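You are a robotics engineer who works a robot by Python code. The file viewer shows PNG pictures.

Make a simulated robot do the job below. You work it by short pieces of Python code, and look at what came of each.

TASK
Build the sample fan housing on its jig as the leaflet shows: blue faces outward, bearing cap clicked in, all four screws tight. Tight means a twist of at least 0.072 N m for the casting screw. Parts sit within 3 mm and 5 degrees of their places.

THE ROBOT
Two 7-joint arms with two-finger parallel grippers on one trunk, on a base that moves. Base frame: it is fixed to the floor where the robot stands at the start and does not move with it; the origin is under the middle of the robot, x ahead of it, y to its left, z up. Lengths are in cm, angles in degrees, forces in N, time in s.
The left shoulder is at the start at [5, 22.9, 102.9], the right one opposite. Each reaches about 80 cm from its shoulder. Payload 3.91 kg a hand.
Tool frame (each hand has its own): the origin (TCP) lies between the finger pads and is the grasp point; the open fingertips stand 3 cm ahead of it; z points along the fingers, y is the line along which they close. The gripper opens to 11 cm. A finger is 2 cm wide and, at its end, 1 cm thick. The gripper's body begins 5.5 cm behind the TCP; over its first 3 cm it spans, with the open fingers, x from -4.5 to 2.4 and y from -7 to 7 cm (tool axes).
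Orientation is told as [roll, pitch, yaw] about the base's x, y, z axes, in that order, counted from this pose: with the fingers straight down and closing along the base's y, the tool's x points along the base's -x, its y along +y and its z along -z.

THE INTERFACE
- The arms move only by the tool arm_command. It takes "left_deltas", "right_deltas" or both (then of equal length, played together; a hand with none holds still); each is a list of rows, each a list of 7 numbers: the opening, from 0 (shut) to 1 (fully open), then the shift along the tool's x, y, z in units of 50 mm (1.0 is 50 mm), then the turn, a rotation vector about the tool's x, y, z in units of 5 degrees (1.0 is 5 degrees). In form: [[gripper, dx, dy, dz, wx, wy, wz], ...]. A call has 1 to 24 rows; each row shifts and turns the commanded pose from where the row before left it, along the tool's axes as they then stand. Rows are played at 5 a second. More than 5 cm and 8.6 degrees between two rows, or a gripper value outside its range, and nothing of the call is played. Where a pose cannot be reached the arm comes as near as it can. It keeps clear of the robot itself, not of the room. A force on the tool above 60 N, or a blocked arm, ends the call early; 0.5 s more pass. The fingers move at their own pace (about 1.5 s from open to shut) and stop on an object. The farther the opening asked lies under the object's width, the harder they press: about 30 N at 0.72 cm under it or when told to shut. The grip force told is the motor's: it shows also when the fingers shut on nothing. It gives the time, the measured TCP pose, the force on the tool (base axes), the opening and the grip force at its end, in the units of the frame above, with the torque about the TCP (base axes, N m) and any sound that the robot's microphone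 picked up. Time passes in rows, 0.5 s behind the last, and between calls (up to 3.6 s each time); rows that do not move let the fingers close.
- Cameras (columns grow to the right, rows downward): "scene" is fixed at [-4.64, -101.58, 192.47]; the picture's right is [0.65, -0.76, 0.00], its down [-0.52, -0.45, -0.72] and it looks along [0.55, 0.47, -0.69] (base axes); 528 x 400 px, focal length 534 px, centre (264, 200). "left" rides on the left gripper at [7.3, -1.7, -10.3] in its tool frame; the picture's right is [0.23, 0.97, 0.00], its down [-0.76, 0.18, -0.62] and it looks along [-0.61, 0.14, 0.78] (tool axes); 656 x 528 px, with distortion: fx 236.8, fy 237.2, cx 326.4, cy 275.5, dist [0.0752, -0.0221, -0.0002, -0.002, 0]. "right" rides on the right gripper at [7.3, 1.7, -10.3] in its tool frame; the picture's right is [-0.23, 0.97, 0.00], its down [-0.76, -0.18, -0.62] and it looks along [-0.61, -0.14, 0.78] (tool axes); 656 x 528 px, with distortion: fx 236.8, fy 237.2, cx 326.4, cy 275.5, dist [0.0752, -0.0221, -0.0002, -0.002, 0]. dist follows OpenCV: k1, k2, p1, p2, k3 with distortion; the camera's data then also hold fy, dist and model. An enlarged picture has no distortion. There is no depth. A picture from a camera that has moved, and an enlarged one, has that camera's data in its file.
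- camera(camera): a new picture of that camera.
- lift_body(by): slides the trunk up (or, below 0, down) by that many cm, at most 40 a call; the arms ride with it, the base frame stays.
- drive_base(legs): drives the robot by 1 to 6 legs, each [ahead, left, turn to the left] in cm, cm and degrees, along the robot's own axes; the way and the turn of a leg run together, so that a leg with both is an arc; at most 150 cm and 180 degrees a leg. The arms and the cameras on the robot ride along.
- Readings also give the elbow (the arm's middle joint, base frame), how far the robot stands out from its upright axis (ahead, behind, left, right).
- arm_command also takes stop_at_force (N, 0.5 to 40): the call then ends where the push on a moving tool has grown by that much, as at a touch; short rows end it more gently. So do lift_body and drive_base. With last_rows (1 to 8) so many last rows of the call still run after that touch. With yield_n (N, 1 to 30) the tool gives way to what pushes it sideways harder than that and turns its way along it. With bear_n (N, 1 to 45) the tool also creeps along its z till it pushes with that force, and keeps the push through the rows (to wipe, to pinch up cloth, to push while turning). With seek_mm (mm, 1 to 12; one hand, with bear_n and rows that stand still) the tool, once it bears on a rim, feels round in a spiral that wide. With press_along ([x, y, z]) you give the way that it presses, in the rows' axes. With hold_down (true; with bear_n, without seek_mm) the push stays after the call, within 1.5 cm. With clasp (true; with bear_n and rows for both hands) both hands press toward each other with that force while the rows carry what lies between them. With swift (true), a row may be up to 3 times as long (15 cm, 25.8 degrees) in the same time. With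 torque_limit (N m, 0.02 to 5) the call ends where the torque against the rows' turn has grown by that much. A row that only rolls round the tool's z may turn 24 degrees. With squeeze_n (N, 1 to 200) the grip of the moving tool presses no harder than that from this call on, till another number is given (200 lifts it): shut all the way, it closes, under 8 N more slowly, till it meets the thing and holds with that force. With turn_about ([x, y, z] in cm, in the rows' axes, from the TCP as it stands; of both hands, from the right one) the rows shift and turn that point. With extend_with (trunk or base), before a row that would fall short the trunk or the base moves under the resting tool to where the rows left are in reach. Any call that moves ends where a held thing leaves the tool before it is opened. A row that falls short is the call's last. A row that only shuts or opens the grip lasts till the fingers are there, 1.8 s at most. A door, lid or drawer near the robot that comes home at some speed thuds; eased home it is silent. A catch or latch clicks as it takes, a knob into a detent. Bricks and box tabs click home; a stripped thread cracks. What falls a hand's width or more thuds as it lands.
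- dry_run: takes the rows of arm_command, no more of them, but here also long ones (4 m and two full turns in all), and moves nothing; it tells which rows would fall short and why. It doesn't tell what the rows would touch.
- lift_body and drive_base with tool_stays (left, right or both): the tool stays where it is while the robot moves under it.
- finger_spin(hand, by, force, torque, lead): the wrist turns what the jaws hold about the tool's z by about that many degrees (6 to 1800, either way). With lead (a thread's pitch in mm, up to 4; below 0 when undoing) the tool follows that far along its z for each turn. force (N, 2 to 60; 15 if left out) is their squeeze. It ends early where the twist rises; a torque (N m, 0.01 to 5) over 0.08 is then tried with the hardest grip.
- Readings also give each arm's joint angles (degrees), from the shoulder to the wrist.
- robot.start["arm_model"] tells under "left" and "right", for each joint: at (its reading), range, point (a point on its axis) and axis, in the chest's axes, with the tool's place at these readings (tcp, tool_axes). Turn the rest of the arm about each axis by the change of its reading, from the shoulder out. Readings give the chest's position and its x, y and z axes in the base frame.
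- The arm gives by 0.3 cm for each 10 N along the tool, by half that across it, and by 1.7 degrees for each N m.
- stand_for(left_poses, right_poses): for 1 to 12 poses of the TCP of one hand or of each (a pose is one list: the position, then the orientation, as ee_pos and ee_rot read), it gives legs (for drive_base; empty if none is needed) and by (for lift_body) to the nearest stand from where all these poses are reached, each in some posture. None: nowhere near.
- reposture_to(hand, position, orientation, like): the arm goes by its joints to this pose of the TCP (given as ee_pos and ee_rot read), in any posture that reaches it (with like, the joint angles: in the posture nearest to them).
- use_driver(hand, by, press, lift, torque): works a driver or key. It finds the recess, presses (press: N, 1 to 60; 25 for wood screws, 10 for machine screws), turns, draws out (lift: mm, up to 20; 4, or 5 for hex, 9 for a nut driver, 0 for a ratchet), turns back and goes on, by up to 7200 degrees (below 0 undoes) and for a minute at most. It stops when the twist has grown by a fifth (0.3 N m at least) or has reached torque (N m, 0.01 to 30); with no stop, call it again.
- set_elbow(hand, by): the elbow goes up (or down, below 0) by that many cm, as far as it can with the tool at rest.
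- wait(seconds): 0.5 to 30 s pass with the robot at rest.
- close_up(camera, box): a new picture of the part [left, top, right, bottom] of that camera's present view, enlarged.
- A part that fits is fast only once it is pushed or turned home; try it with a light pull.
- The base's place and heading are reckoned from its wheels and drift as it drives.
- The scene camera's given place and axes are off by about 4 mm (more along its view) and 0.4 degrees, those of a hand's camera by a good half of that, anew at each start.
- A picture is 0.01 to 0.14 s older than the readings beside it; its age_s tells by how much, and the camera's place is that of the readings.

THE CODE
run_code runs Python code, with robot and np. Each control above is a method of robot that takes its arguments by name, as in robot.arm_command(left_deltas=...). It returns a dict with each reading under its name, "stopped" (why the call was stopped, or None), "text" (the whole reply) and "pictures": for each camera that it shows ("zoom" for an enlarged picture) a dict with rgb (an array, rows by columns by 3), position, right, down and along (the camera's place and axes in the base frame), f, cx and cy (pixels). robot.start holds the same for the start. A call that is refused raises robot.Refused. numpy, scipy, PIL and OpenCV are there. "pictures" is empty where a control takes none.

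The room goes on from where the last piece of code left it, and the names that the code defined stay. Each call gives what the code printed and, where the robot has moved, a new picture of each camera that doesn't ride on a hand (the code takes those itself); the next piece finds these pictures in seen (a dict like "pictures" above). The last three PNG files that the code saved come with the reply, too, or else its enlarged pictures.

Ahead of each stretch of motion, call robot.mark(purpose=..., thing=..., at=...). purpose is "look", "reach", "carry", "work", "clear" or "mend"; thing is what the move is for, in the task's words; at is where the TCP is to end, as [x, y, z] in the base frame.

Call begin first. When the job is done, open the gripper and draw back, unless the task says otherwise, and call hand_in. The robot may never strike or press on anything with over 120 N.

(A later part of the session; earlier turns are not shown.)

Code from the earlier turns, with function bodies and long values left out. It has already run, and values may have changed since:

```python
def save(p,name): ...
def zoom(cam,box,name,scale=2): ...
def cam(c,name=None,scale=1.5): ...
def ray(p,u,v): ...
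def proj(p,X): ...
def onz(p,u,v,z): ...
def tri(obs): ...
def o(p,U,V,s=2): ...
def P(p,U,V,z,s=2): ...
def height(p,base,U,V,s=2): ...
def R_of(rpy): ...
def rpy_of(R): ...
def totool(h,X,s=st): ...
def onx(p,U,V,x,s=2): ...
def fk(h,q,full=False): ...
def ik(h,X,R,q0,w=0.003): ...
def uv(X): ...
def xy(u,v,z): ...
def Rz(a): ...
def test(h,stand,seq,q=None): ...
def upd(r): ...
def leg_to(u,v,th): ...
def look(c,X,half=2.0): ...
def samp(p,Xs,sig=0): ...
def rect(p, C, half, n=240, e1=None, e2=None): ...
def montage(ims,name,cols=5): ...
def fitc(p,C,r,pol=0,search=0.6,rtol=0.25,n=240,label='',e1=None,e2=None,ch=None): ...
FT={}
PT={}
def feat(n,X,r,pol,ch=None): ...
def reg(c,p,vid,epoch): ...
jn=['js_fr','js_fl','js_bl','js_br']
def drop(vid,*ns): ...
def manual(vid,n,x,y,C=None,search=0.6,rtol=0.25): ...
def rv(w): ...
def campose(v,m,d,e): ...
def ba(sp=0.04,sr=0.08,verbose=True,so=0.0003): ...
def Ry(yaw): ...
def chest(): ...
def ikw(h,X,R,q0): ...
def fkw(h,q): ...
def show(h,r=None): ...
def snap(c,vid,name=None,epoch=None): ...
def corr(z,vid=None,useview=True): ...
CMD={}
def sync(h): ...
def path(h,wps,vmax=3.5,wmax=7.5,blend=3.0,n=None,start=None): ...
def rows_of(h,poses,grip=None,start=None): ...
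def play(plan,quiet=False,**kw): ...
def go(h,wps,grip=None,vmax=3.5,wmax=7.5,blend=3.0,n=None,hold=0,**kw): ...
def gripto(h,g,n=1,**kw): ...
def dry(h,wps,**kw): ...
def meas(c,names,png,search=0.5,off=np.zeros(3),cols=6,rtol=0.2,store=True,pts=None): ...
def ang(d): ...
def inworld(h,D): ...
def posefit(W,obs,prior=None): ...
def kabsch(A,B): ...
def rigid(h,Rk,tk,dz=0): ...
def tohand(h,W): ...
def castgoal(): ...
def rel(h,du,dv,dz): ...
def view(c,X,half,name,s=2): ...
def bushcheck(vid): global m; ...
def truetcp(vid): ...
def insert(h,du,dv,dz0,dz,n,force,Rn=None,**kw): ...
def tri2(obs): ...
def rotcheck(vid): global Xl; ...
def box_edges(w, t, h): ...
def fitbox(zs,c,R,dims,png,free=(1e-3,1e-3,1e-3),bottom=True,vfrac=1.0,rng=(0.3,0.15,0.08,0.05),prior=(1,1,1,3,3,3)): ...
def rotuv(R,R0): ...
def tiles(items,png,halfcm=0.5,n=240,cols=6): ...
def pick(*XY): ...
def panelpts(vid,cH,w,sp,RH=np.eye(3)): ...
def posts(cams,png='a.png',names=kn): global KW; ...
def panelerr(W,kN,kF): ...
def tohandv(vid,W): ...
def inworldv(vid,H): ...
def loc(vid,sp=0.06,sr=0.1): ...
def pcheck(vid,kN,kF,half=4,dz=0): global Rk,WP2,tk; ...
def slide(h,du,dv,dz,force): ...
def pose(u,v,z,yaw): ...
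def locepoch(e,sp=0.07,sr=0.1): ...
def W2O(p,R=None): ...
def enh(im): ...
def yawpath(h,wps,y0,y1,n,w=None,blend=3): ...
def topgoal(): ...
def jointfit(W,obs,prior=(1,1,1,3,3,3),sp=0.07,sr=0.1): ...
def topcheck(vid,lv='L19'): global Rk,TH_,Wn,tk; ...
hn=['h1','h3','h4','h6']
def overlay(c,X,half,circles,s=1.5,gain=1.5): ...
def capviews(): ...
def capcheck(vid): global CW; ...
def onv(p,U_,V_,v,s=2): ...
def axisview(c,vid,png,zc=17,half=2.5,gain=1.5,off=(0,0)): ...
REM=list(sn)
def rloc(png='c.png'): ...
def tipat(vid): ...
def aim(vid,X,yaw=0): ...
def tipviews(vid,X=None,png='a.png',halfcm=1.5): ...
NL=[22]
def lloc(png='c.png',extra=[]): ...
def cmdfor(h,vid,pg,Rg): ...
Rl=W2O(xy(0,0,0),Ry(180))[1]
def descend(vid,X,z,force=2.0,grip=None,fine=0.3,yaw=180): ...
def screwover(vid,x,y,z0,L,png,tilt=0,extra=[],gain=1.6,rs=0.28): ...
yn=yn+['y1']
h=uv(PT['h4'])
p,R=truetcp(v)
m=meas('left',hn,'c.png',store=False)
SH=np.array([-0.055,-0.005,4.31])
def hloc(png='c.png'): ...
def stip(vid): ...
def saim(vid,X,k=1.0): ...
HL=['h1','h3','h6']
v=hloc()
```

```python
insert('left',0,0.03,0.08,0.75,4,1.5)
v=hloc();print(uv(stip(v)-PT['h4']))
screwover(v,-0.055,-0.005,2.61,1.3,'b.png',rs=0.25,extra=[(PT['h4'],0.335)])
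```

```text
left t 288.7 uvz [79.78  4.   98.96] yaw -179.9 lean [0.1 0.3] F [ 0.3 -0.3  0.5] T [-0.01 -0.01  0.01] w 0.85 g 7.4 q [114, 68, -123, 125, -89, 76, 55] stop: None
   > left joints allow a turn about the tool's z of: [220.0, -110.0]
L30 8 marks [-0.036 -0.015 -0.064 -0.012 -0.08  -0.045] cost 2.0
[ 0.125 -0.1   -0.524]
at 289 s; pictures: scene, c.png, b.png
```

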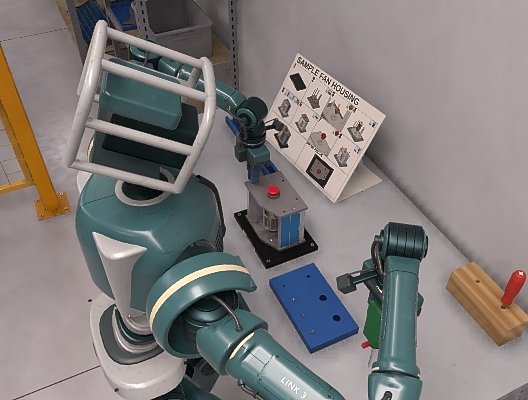

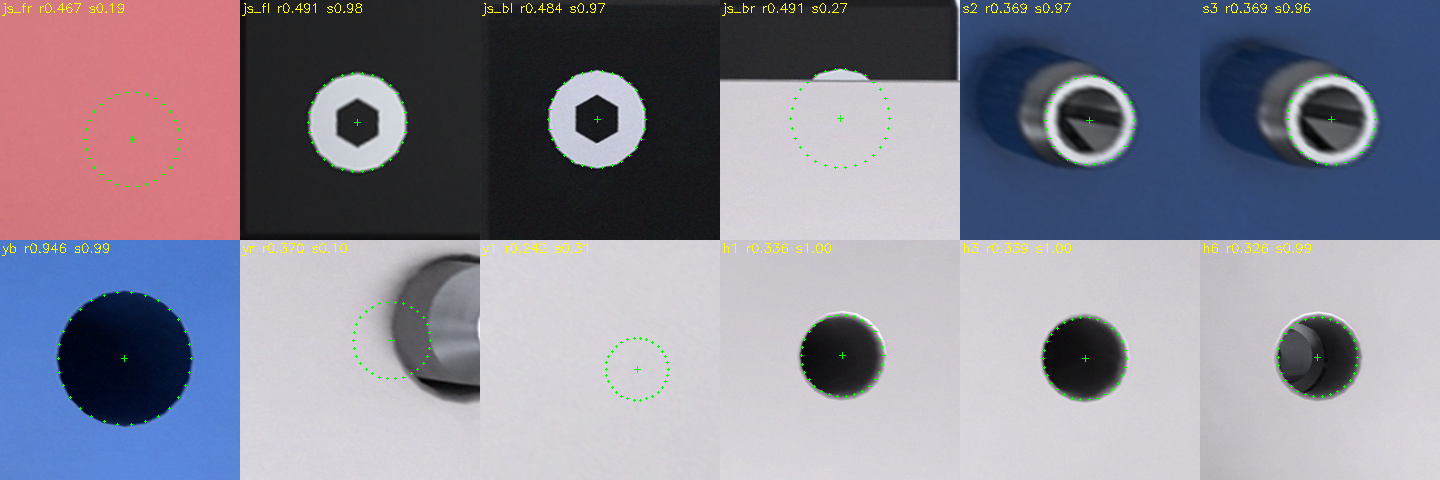

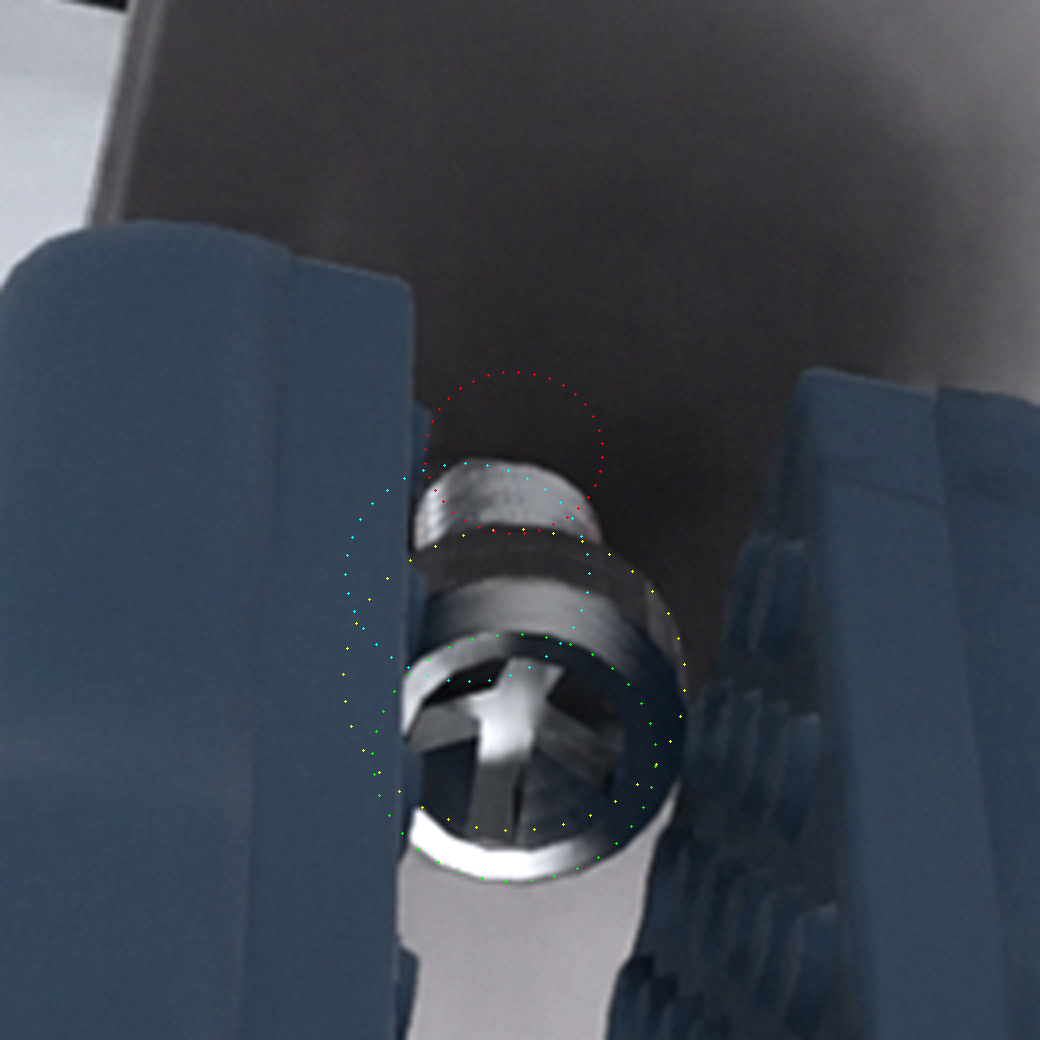

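```python
insert('left',-0.07,0.06,0.1,0.6,4,1.5)
v=hloc();print(uv(stip(v)-PT['h4']))
screwover(v,-0.055,-0.005,2.61,1.3,'b.png',rs=0.25,extra=[(PT['h4'],0.335)])
```

```text
left t 289.9 uvz [79.73  4.11 98.59] yaw -179.9 lean [0.1 0.4] F [ 0.5  1.2 -0.4] T [0.04 0.01 0.01] w 0.81 g 6.8 q [114, 68, -123, 125, -90, 76, 55] stop: stopped in row 3 (left hand): the force on the tool changed by as much as was asked; the commanded pose now lies on the row's line, as far along as the tool got
   > left joints allow a turn about the tool's z of: [220.0, -110.0]
   > stopped in row 3 (left hand): the force on the tool changed by as much as was asked; the commanded pose now lies on the row's line, as far along as the tool got
L31 8 marks [-0.037  0.002  0.092  0.033 -0.082  0.021] cost 6.6
[ 0.086  0.026 -0.785]
at 290 s; pictures: scene, c.png, b.png
```

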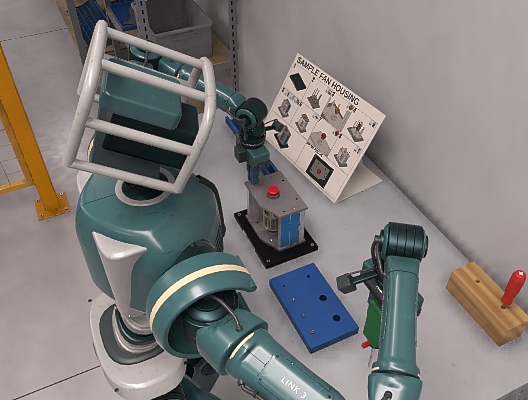

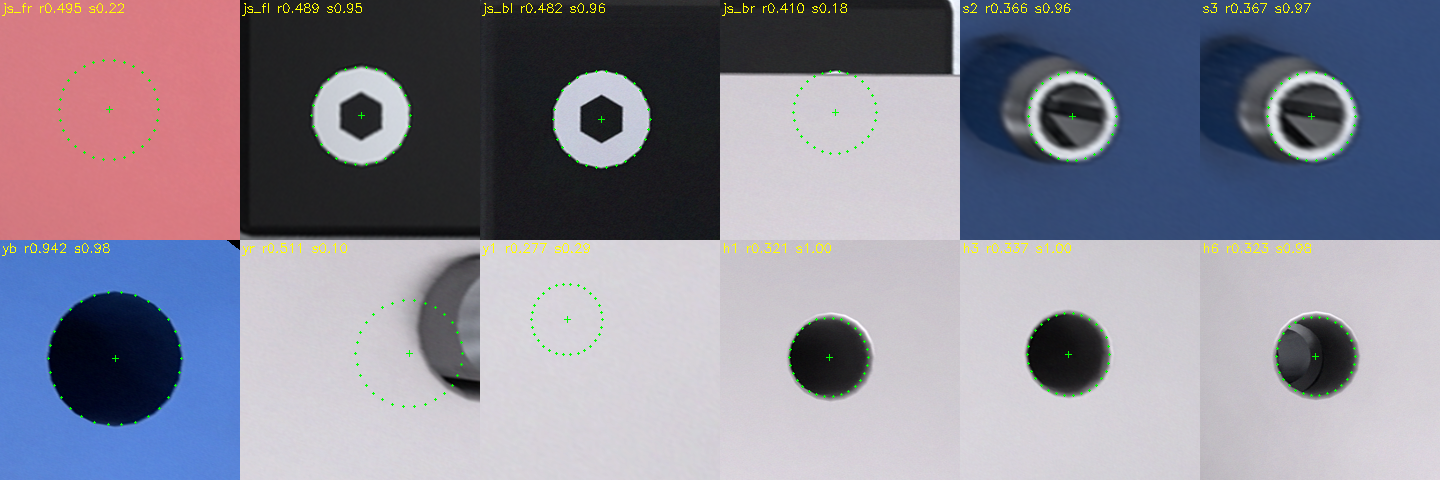

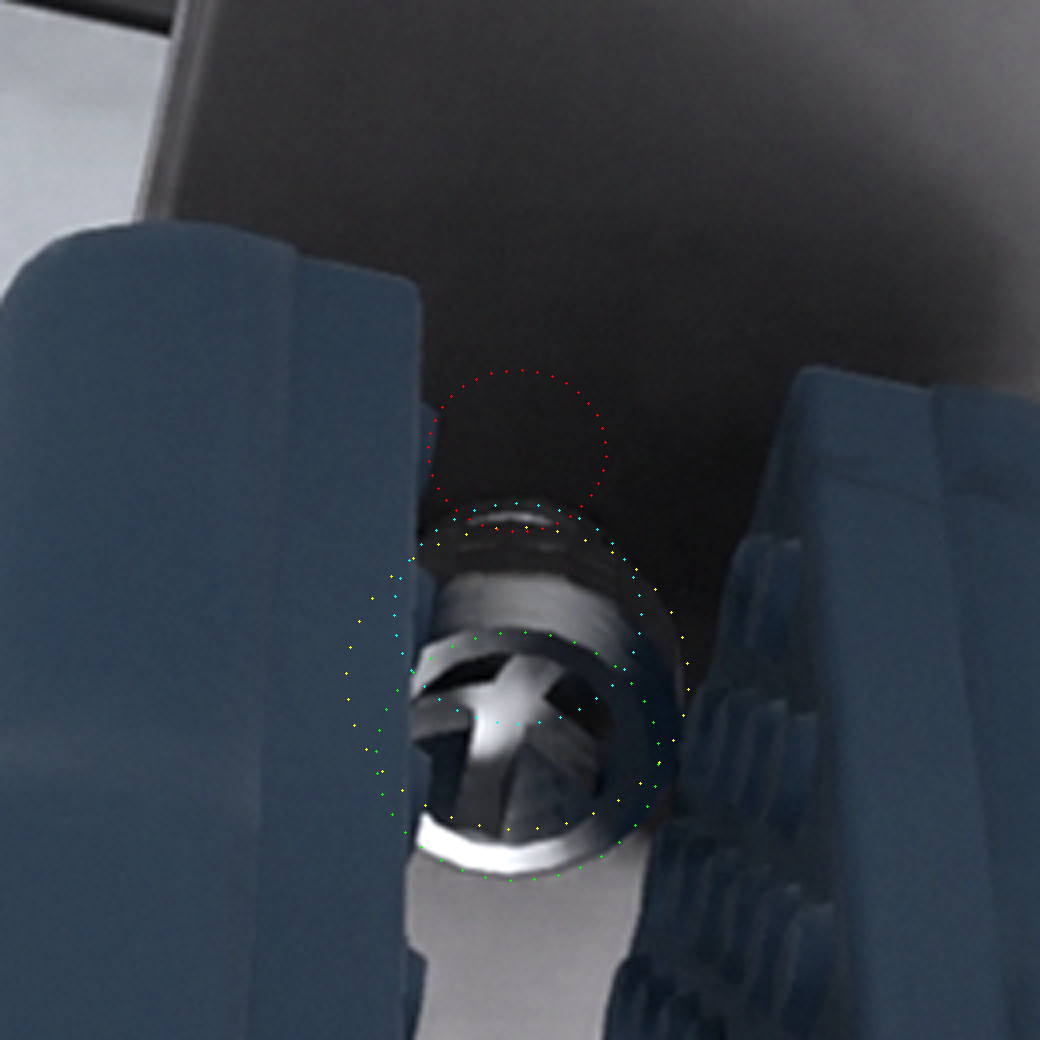

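```python
robot.mark(purpose='clear',thing='casting screw 1',at=(CMD['left'][0]+[0,0,2]).tolist())
gripto('left',0.16)
v=hloc();view('left',PT['h4']+[0,0,.5],1.5,'b.png',1)
snap('scene','S2');view('scene',PT['h4']+[0,0,.5],1.5,'a.png',2)
p,R=truetcp(v)
for dz in(0.5,0.7,0.8,0.9):
    m=meas('left',['s1'],'c.png',store=False,pts={'s1':PT['h4']+[0,0,dz]});print(dz,uv(m['s1'][0]-PT['h4']),m['s1'][2:])
SOB=[(v,m['s1'][1])]
```

```text
left t 290.4 uvz [80.02  4.02 98.71] yaw -179.9 lean [0.1 0.4] F [-1.  -0.4 -0.6] T [0.   0.02 0.02] w 1.73 g 0.0 q [114, 68, -123, 125, -90, 76, 55] stop: None
   > left_mean force: [-0.1, 0.38, 0.16]
   > left joints allow a turn about the tool's z of: [220.0, -110.0]
L32 8 marks [-0.116  0.025  0.074 -0.011 -0.062 -0.074] cost 9.0
0.5 [-0.13  -0.006  0.5  ] (np.float64(0.9347050632150325), np.float64(0.37363586626726925))
0.7 [-0.016  0.015  0.7  ] (np.float64(0.883998299949722), np.float64(0.3680889465535767))
0.8 [0.039 0.027 0.8  ] (np.float64(0.9229404158325041), np.float64(0.36531479785797394))
0.9 [0.093 0.04  0.9  ] (np.float64(0.9156358931805451), np.float64(0.3624194193261449))
at 290 s; pictures: scene, b.png, a.png, c.png
```

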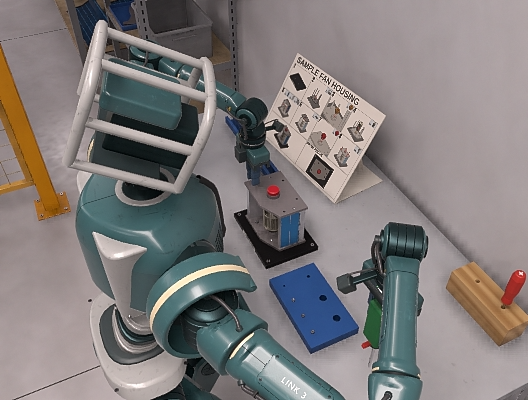

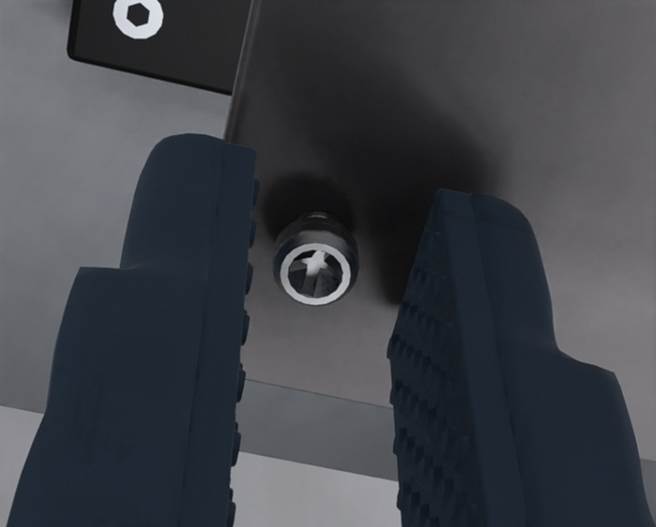

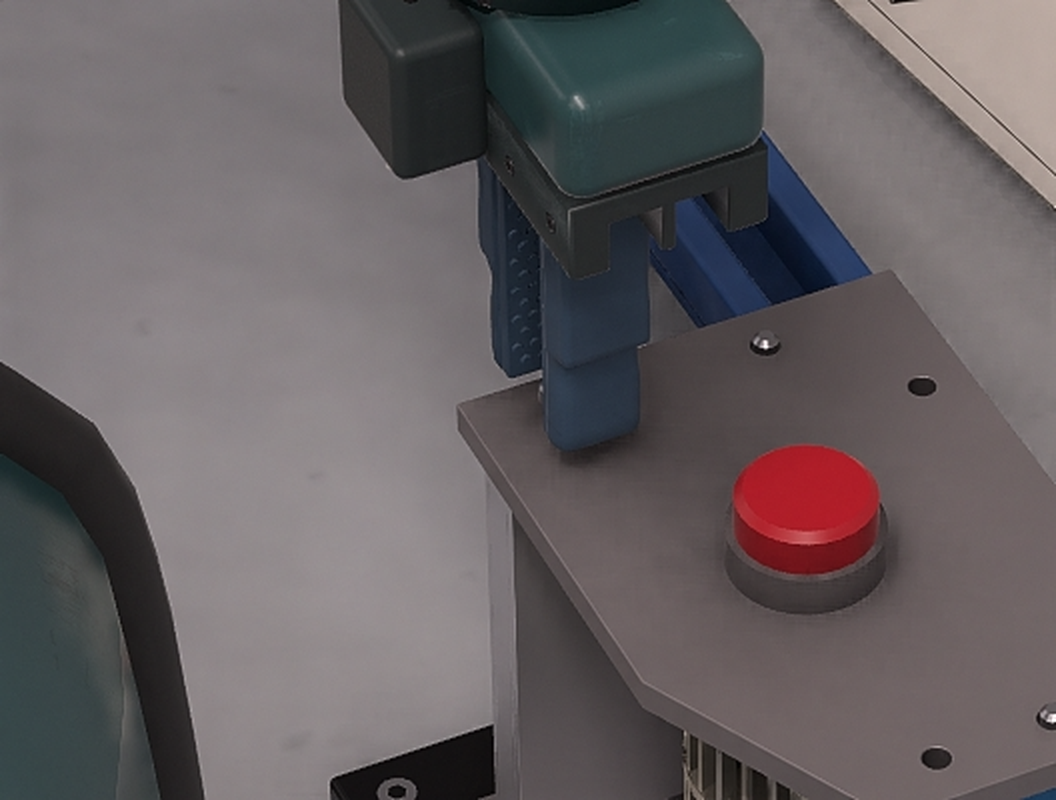

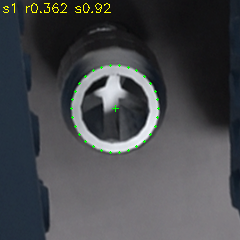

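```python
def fetch(i):
    s=uv(PT['s%d'%i]);c=uv(CMD['left'][0])
    robot.mark(purpose='reach',thing='casting screw %d'%i,at=W2O(xy(s[0],s[1],85.6))[0].tolist())
    go('left',[(xy(c[0],c[1],103.0),Rl),(W2O(xy(s[0]+0.1,s[1],102.5))[0],Rl),(W2O(xy(s[0]+0.1,s[1],87.0))[0],Rl)],grip=0.17,vmax=3.6,blend=7)
    v=lloc('c.png');p,R=truetcp(v);print(uv(p-PT['s%d'%i]),np.degrees(uv(R[:,2]))[:2]);return v
ps=path('left',[(xy(80,4,103.0),Rl),(W2O(xy(76.3,-27.2,102.5))[0],Rl),(W2O(xy(76.3,-27.2,87.0))[0],Rl)],3.6,7.5,7);print(np.array([uv(a[0]) for a in ps]).round(1).tolist())
```

```text
[[79.8, 4.1, 100.2], [79.8, 3.1, 102.1], [79.5, 0.2, 102.8], [79.1, -3.2, 102.9], [78.7, -6.7, 102.8], [78.2, -10.3, 102.8], [77.8, -13.8, 102.7], [77.3, -17.4, 102.7], [76.9, -20.9, 102.6], [76.5, -23.8, 101.9], [76.3, -25.8, 100.2], [76.2, -26.9, 97.7], [76.1, -27.1, 94.3], [76.1, -27.1, 90.8], [76.1, -27.1, 88.3], [76.1, -27.1, 87.0]]
at 290 s; pictures: none, as the robot has not moved
```

```python
v=fetch(2)
view('left',PT['s2'],2,'b.png',1)
snap('scene','S3');view('scene',PT['h4']+[0,0,.5],1.5,'a.png',2)
```

```text
left t 294.0 uvz [ 76.09 -27.05  87.2 ] yaw 179.6 lean [ 0.2 -0.2] F [ 0.4  0.5 -0.2] T [0.01 0.03 0.02] w 1.73 g 0.1 q [95, 3, -122, 106, -95, 58, 103] stop: None
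   > left joints allow a turn about the tool's z of: [270.0, -70.0]
L33 7 marks [-0.094  0.082  0.085 -0.05  -0.013 -0.073] cost 5.7
[-0.036  0.047  4.222] [ 0.336 -0.267]
at 294 s; pictures: scene, c.png, b.png, a.png
```

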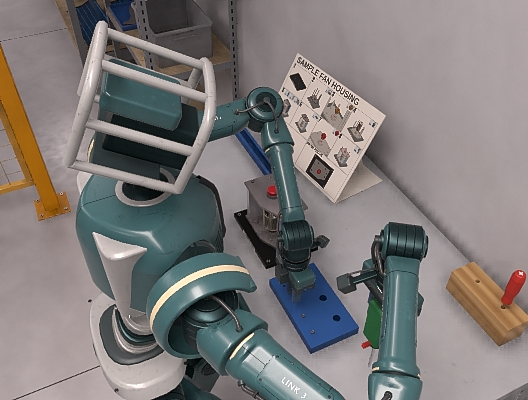

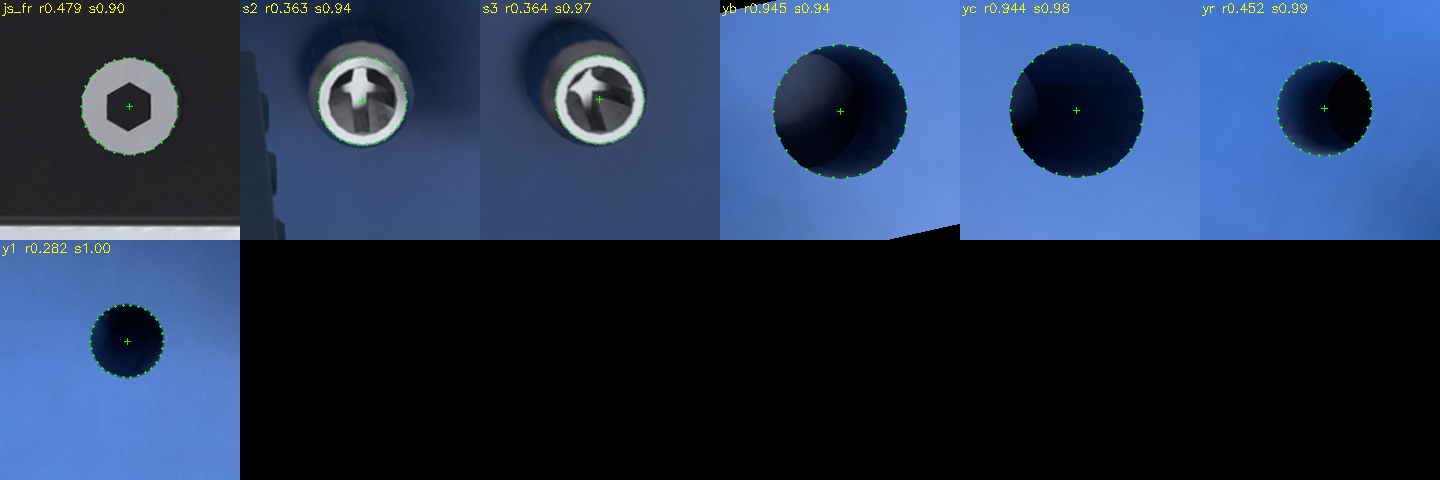

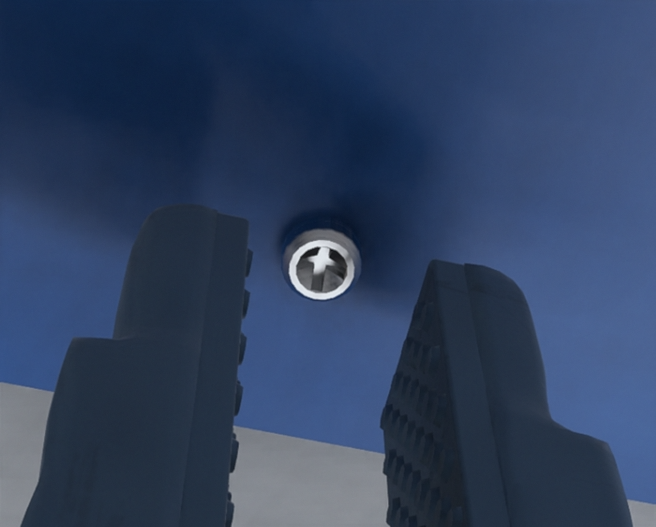

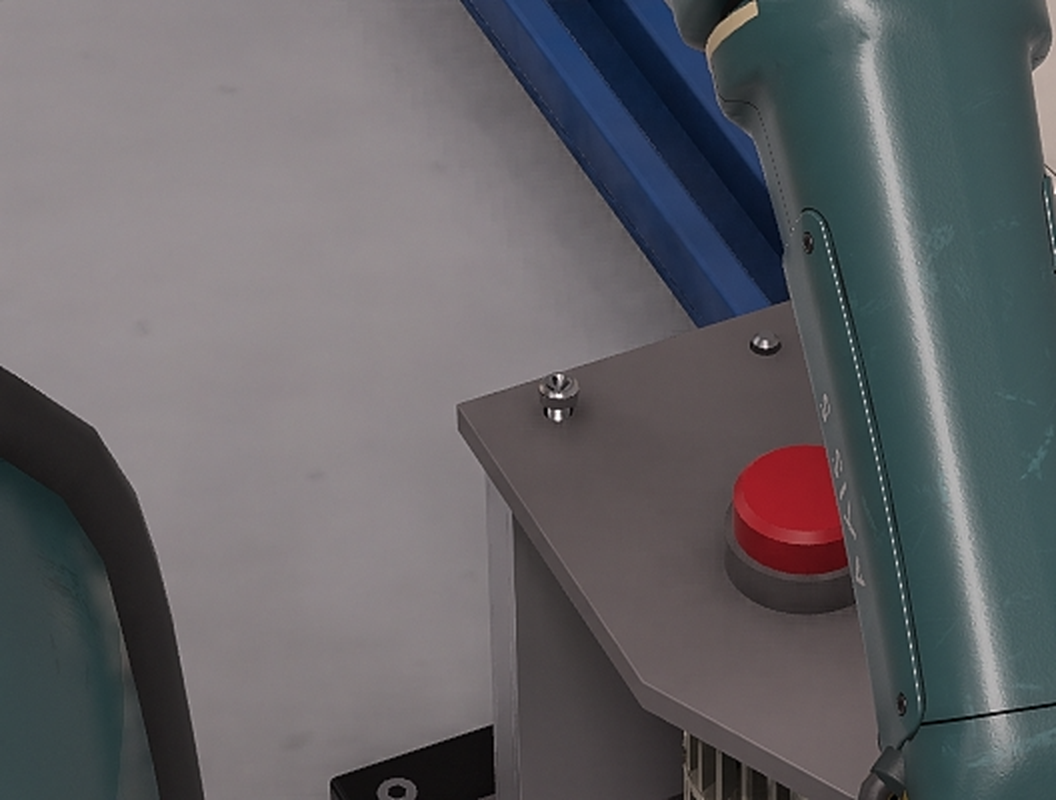

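```python
def pinch(i,v,zc=85.58):
    n='s%d'%i
    descend(v,PT[n],zc,force=2.0)
    v=lloc('c.png');p,R=truetcp(v);e=uv(p-PT[n]);print(e,np.degrees(uv(R[:,2]))[:2])
    if abs(e[0])<0.3 and abs(e[1])<0.13 and e[2]<2.68:
        gripto('left',0.0,squeeze_n=7)
        if n in REM: REM.remove(n)
        v=lloc('c.png');p,R=truetcp(v);print('in hand',R.T@(PT[n]-p))
    view('left',PT[n],2,'b.png',1)
    return v
v=pinch(2,v)
```

```text
left t 295.4 uvz [ 76.11 -27.12  85.61] yaw -179.8 lean [-0.1 -0. ] F [-1.1 -0.2  1.6] T [-0.03 -0.01  0.01] w 1.73 g 0.1 q [92, 2, -123, 104, -96, 57, 103] stop: None
   > left joints allow a turn about the tool's z of: [270.0, -70.0]
L34 7 marks [-0.169  0.044  0.105 -0.041 -0.03  -0.081] cost 8.7
[-0.087 -0.022  2.611] [-0.081 -0.066]
left t 296.4 uvz [ 76.13 -27.14  85.63] yaw -179.8 lean [-0.1 -0. ] F [0.1 1.1 1.3] T [ 0.01 -0.01 -0.01] w 0.86 g 5.5 q [92, 2, -123, 104, -96, 58, 103] stop: None
   > left_mean force: [-0.21, 0.09, 0.46]
   > left joints allow a turn about the tool's z of: [270.0, -70.0]
L35 6 marks [-0.172  0.04   0.104 -0.041  0.005 -0.084] cost 9.3
in hand [ 0.074 -0.048  2.626]
at 296 s; pictures: scene, c.png, b.png
```

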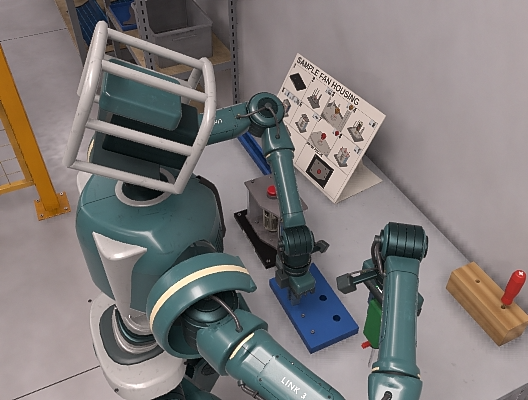

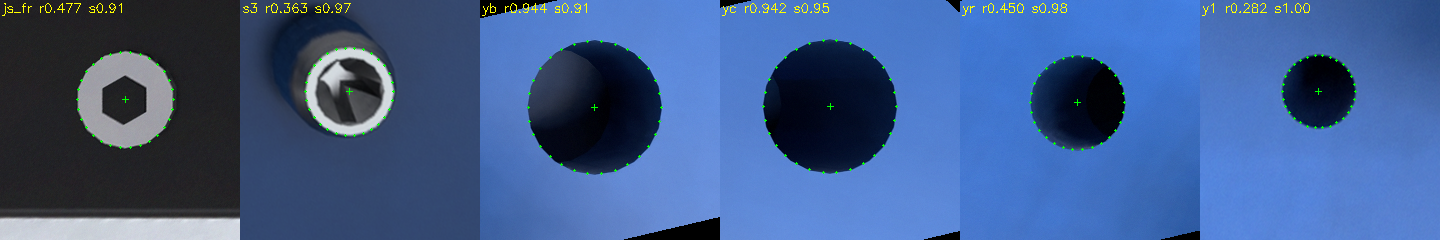

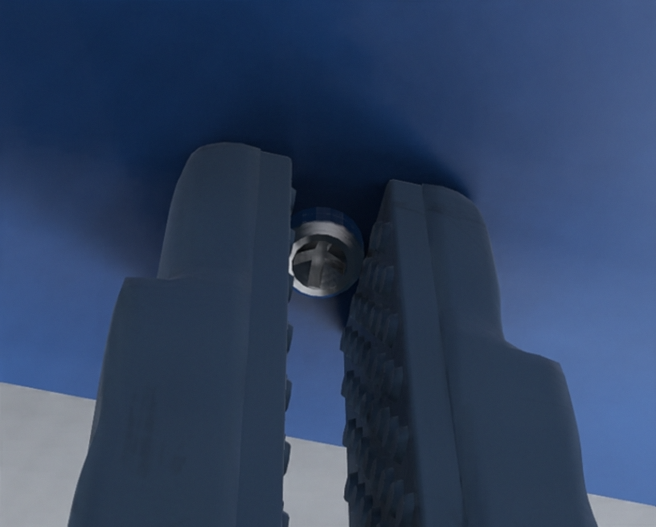

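```python
def carry(i,hole,off=(0.1,-0.05)):
    robot.mark(purpose='carry',thing='casting screw %d'%i,at=W2O(PT[hole]+[0,0,3.5])[0].tolist())
    h=uv(PT[hole]-Ry(180)@SH)+[off[0],off[1],0];c=uv(CMD['left'][0])
    ps=[rel('left',0,0,z) for z in(0.3,0.9,1.8)]
    ps+=path('left',[(xy(c[0],c[1],103.4),Rl),(W2O(xy(h[0],h[1],103.4))[0],Rl),(W2O(xy(h[0],h[1],100.6))[0],Rl)],3.2,7.5,5,start=ps[-1])
    ps+=[(W2O(xy(h[0],h[1],z))[0],Rl) for z in(100.2,100.0)]
    play({'left':(ps,None)})
    if 'y%d'%i not in yn: yn.append('y%d'%i)
    if hole in HL: HL.remove(hole)
    v=hloc();m=meas('left',[hole],'a.png',store=False);print(hole,uv(m[hole][0]-PT[hole]),m[hole][2:])
    print(uv(stip(v)-PT[hole]));sover(v,hole);return v
def sover(v,hole,tilt=0): screwover(v,SH[0],SH[1],SH[2]-1.7,1.3,'b.png',rs=0.25,tilt=tilt,extra=[(PT[hole],0.335)])
SH=np.array([0.074,-0.005,4.326])
v=carry(2,'h6')
```

```text
left t 301.4 uvz [ 87.6    1.41 100.16] yaw 179.6 lean [-0.1 -0.1] F [ 0.1 -0.3  0.6] T [-0.    0.03 -0.02] w 0.86 g 5.9 q [109, 54, -118, 108, -83, 76, 50] stop: None
   > left joints allow a turn about the tool's z of: [220.0, -120.0]
L36 8 marks [-0.026  0.073 -0.04   0.043 -0.091 -0.028] cost 3.5
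h6 [0.016 0.007 0.   ] (np.float64(0.41284351741909003), np.float64(0.3277503607501789))
[0.247 0.037 0.67 ]
at 301 s; pictures: scene, c.png, a.png, b.png
```

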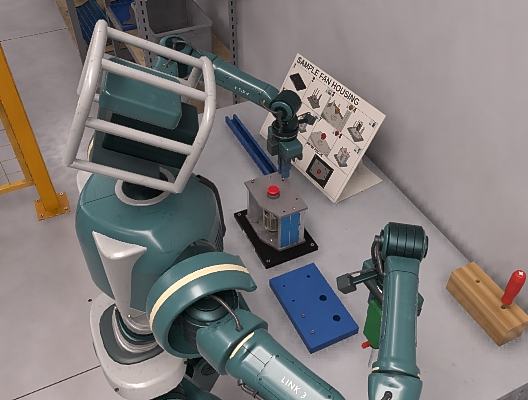

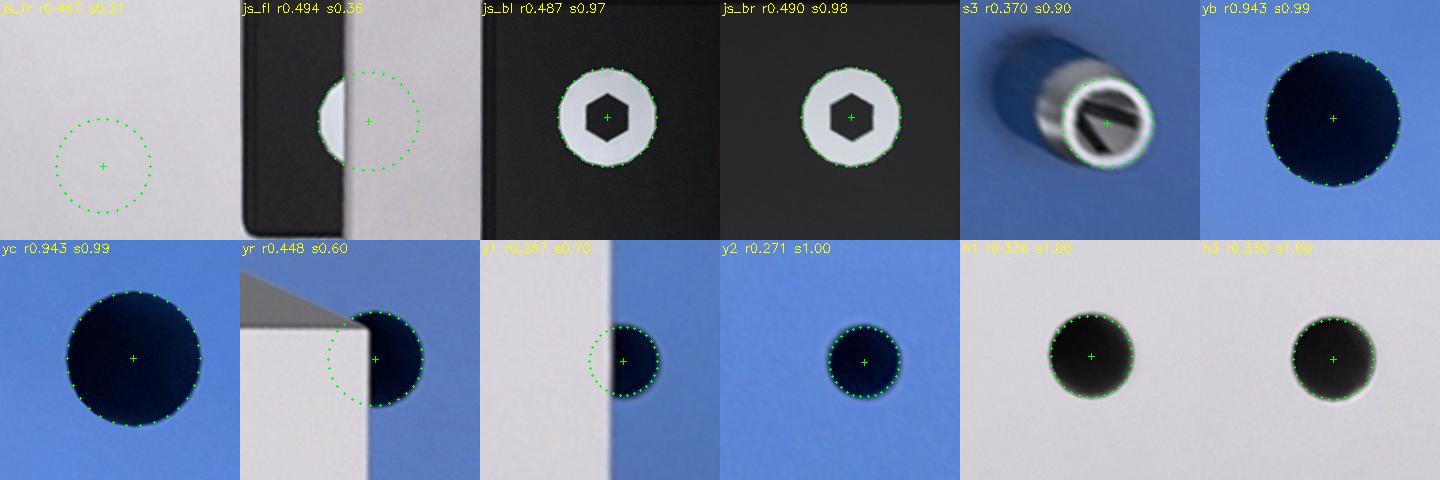

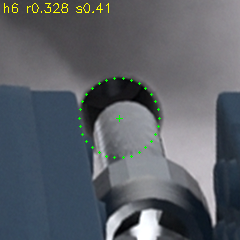

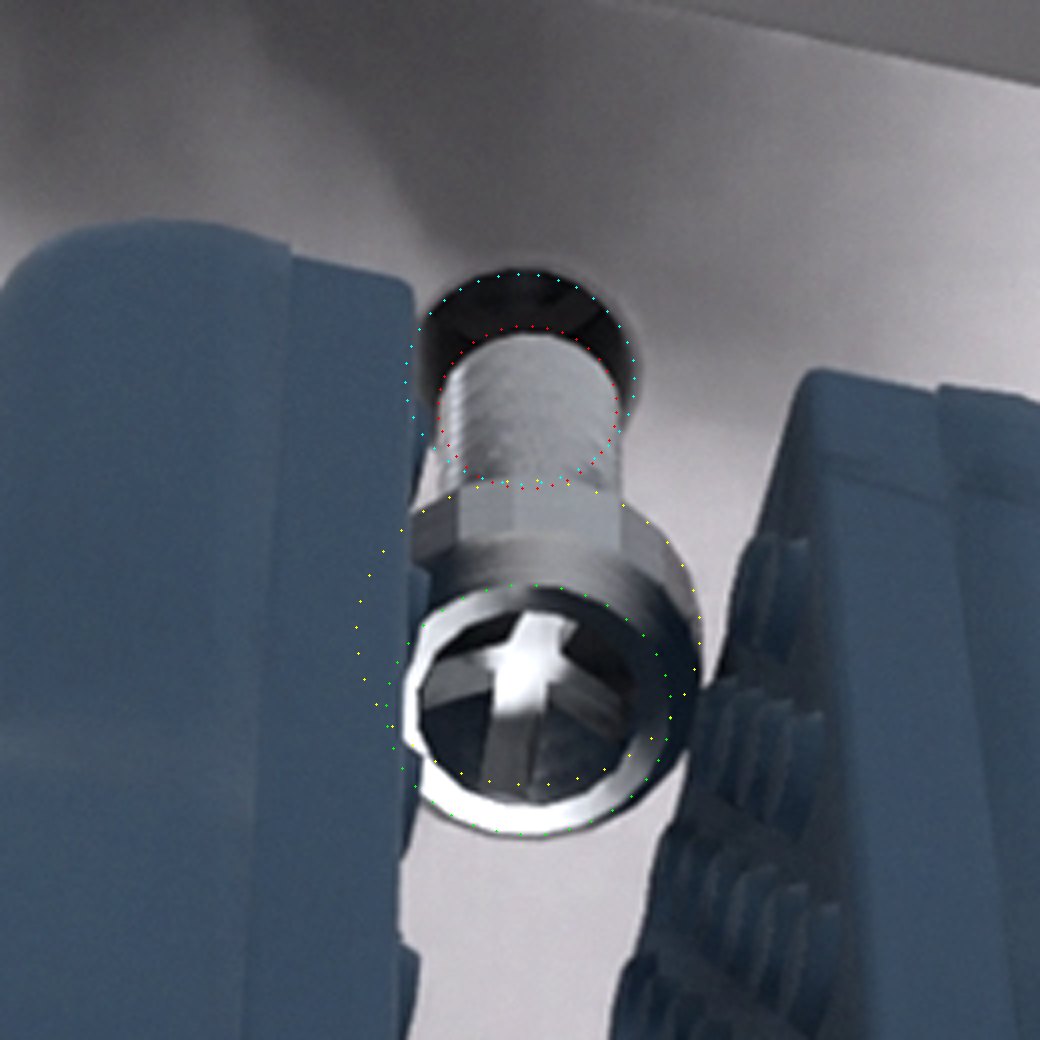

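```python
SH[0]=0.055
go('left',[saim(v,PT['h6']+[0,0,0.12],0.7)],n=2)
v=hloc();print(uv(stip(v)-PT['h6']));sover(v,'h6')
```

```text
left t 302.3 uvz [87.39  1.19 99.65] yaw -179.8 lean [-0.1 -0.1] F [ 0.2  0.2 -0.3] T [0.02 0.01 0.02] w 0.86 g 6.3 q [109, 54, -118, 109, -84, 75, 51] stop: None
   > left joints allow a turn about the tool's z of: [220.0, -120.0]
L37 8 marks [-0.074  0.001 -0.015  0.057 -0.052 -0.03 ] cost 3.1
[-0.033 -0.073  0.111]
at 302 s; pictures: scene, c.png, b.png
```

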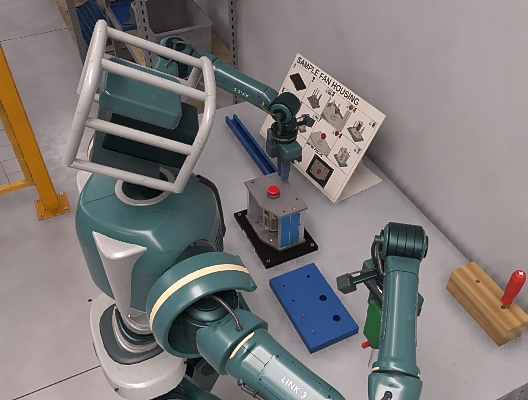

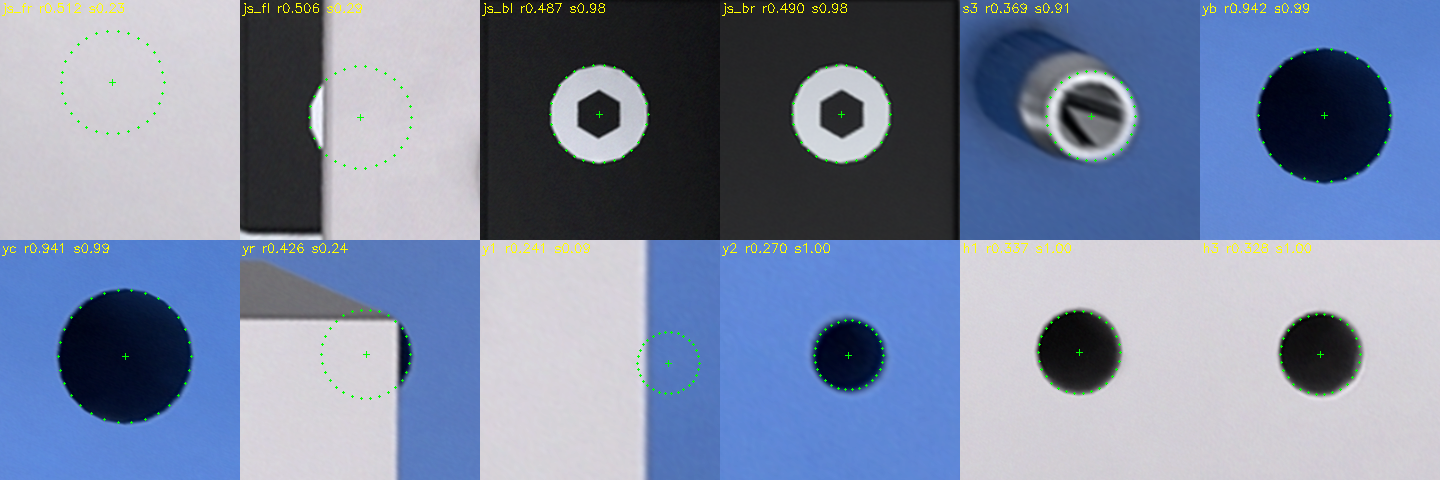

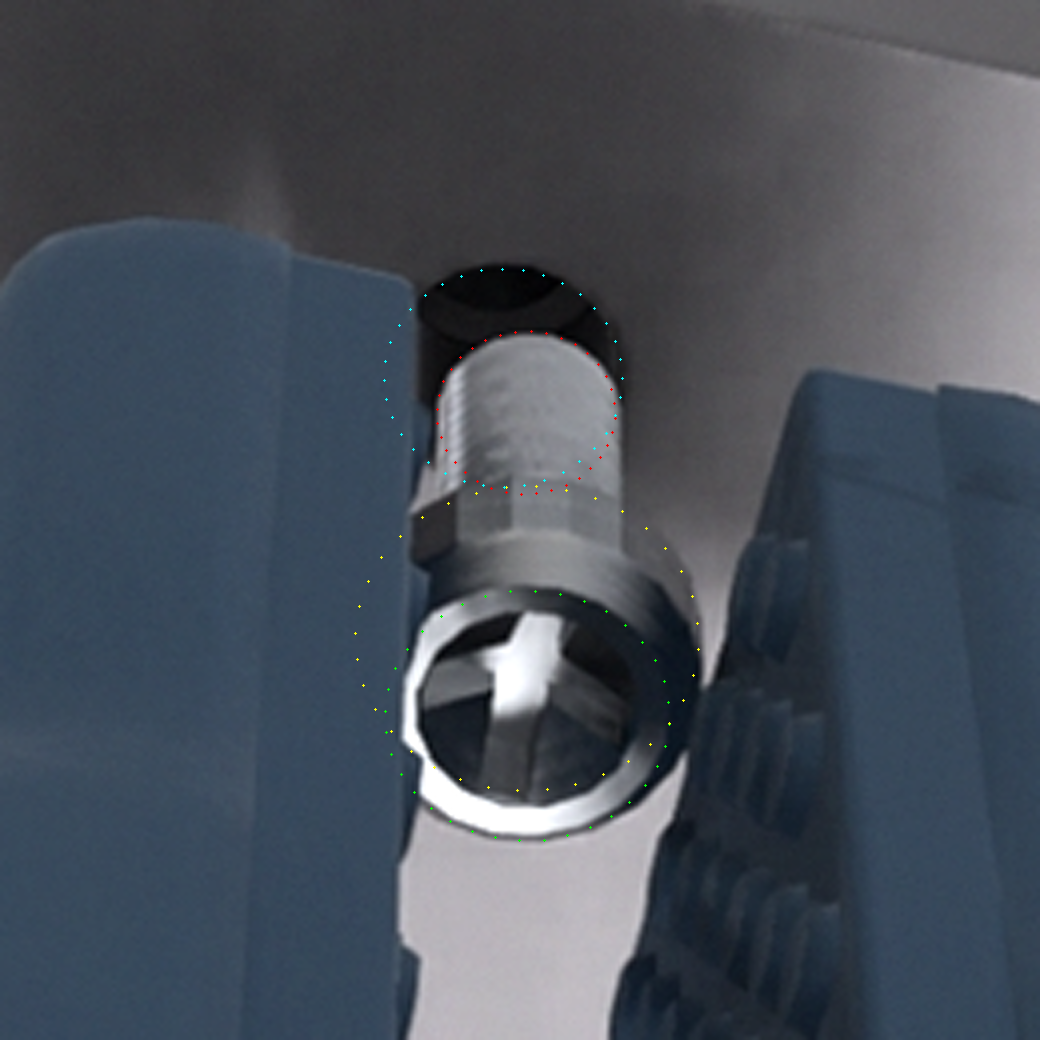

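```python
insert('left',0.02,0.07,0.05,1.1,7,1.5)
v=hloc();print(uv(stip(v)-PT['h6']));sover(v,'h6')
```

```text
left t 304.5 uvz [87.33  1.28 98.54] yaw -179.8 lean [-0.1 -0.1] F [ 0.2  0.1 -2.4] T [ 0.03 -0.03  0.02] w 0.86 g 6.2 q [107, 54, -118, 109, -85, 74, 51] stop: stopped in row 8 (left hand): the force on the tool changed by as much as was asked; the commanded pose now lies on the row's line, as far along as the tool got
   > left joints allow a turn about the tool's z of: [220.0, -120.0]
   > stopped in row 8 (left hand): the force on the tool changed by as much as was asked; the commanded pose now lies on the row's line, as far along as the tool got
L38 8 marks [ 0.017 -0.045  0.044 -0.055  0.006 -0.08 ] cost 2.4
[-0.057  0.019 -0.893]
at 305 s; pictures: scene, c.png, b.png
```

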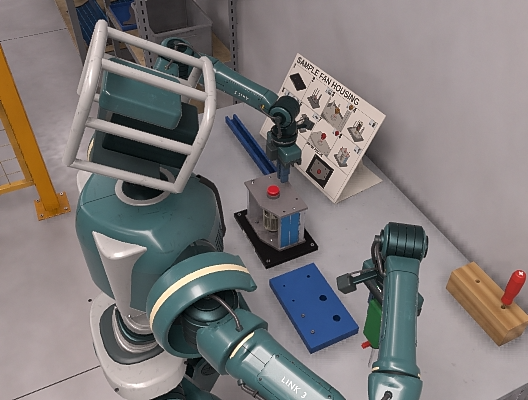

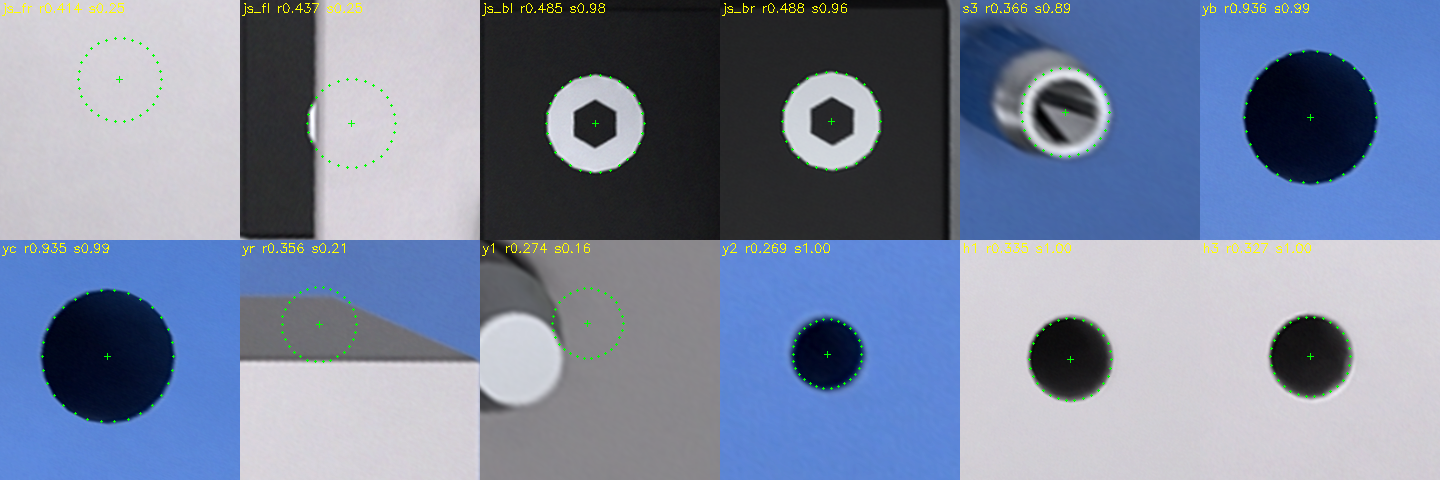

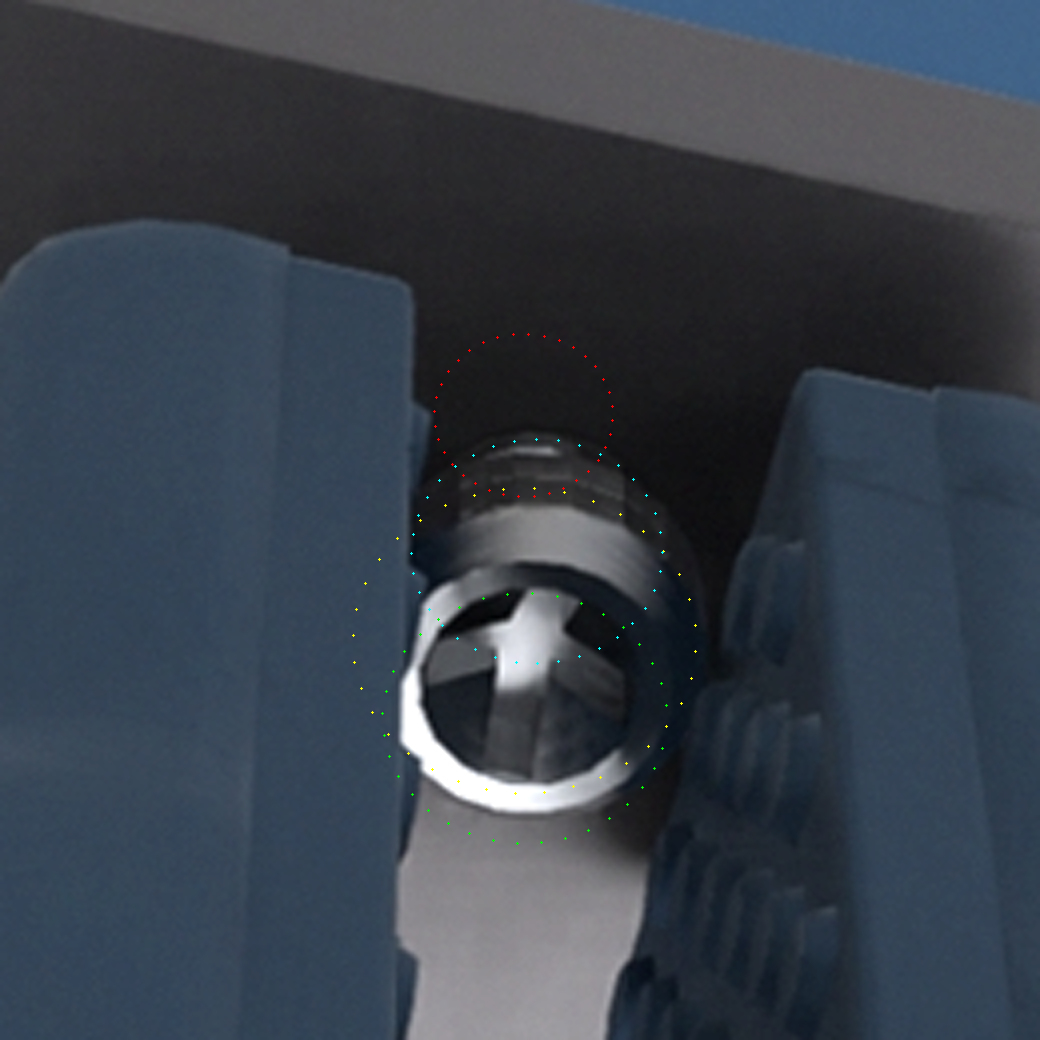

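```python
def letgo(i,hole):
    robot.mark(purpose='clear',thing='casting screw %d'%i,at=(CMD['left'][0]+[0,0,2]).tolist())
    gripto('left',0.17)
    v=hloc();m=meas('left',['s1'],'a.png',store=False,pts={'s1':PT[hole]+[0,0,0.75]});print(uv(m['s1'][0]-PT[hole]),m['s1'][2:]);SOBS[hole]=[(v,m['s1'][1])]
    return m['s1'][2]
SOBS={'h4':SOB}
if letgo(2,'h6')>0.6:
    v=fetch(3);view('left',PT['s3'],2,'b.png',1)
```

```text
left t 305.1 uvz [87.25  1.34 98.63] yaw -179.8 lean [ 0.3 -0.3] F [-0.4 -1.1 -0.6] T [ 0.02 -0.02 -0.01] w 1.86 g 0.2 q [108, 55, -118, 109, -85, 74, 51] stop: None
   > left_mean force: [-0.2, -0.14, -1.01]
   > left joints allow a turn about the tool's z of: [220.0, -120.0]
L39 8 marks [-0.025 -0.069  0.048  0.038 -0.021 -0.069] cost 3.8
[0.013 0.023 0.75 ] (np.float64(0.9202462447947319), np.float64(0.3668495793783341))
left t 309.1 uvz [ 76.33 -32.27  87.02] yaw 179.6 lean [0.6 0.2] F [-0.3  0.3 -0.3] T [ 0.   -0.01 -0.01] w 1.86 g 0.2 q [92, -6, -120, 96, -92, 60, 102] stop: None
   > left joints allow a turn about the tool's z of: [270.0, -70.0]
L40 6 marks [-0.199 -0.059 -0.026 -0.116 -0.052 -0.044] cost 6.4
[ 0.17  -0.194  4.045] [0.669 0.037]
at 309 s; pictures: scene, a.png, c.png, b.png
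```

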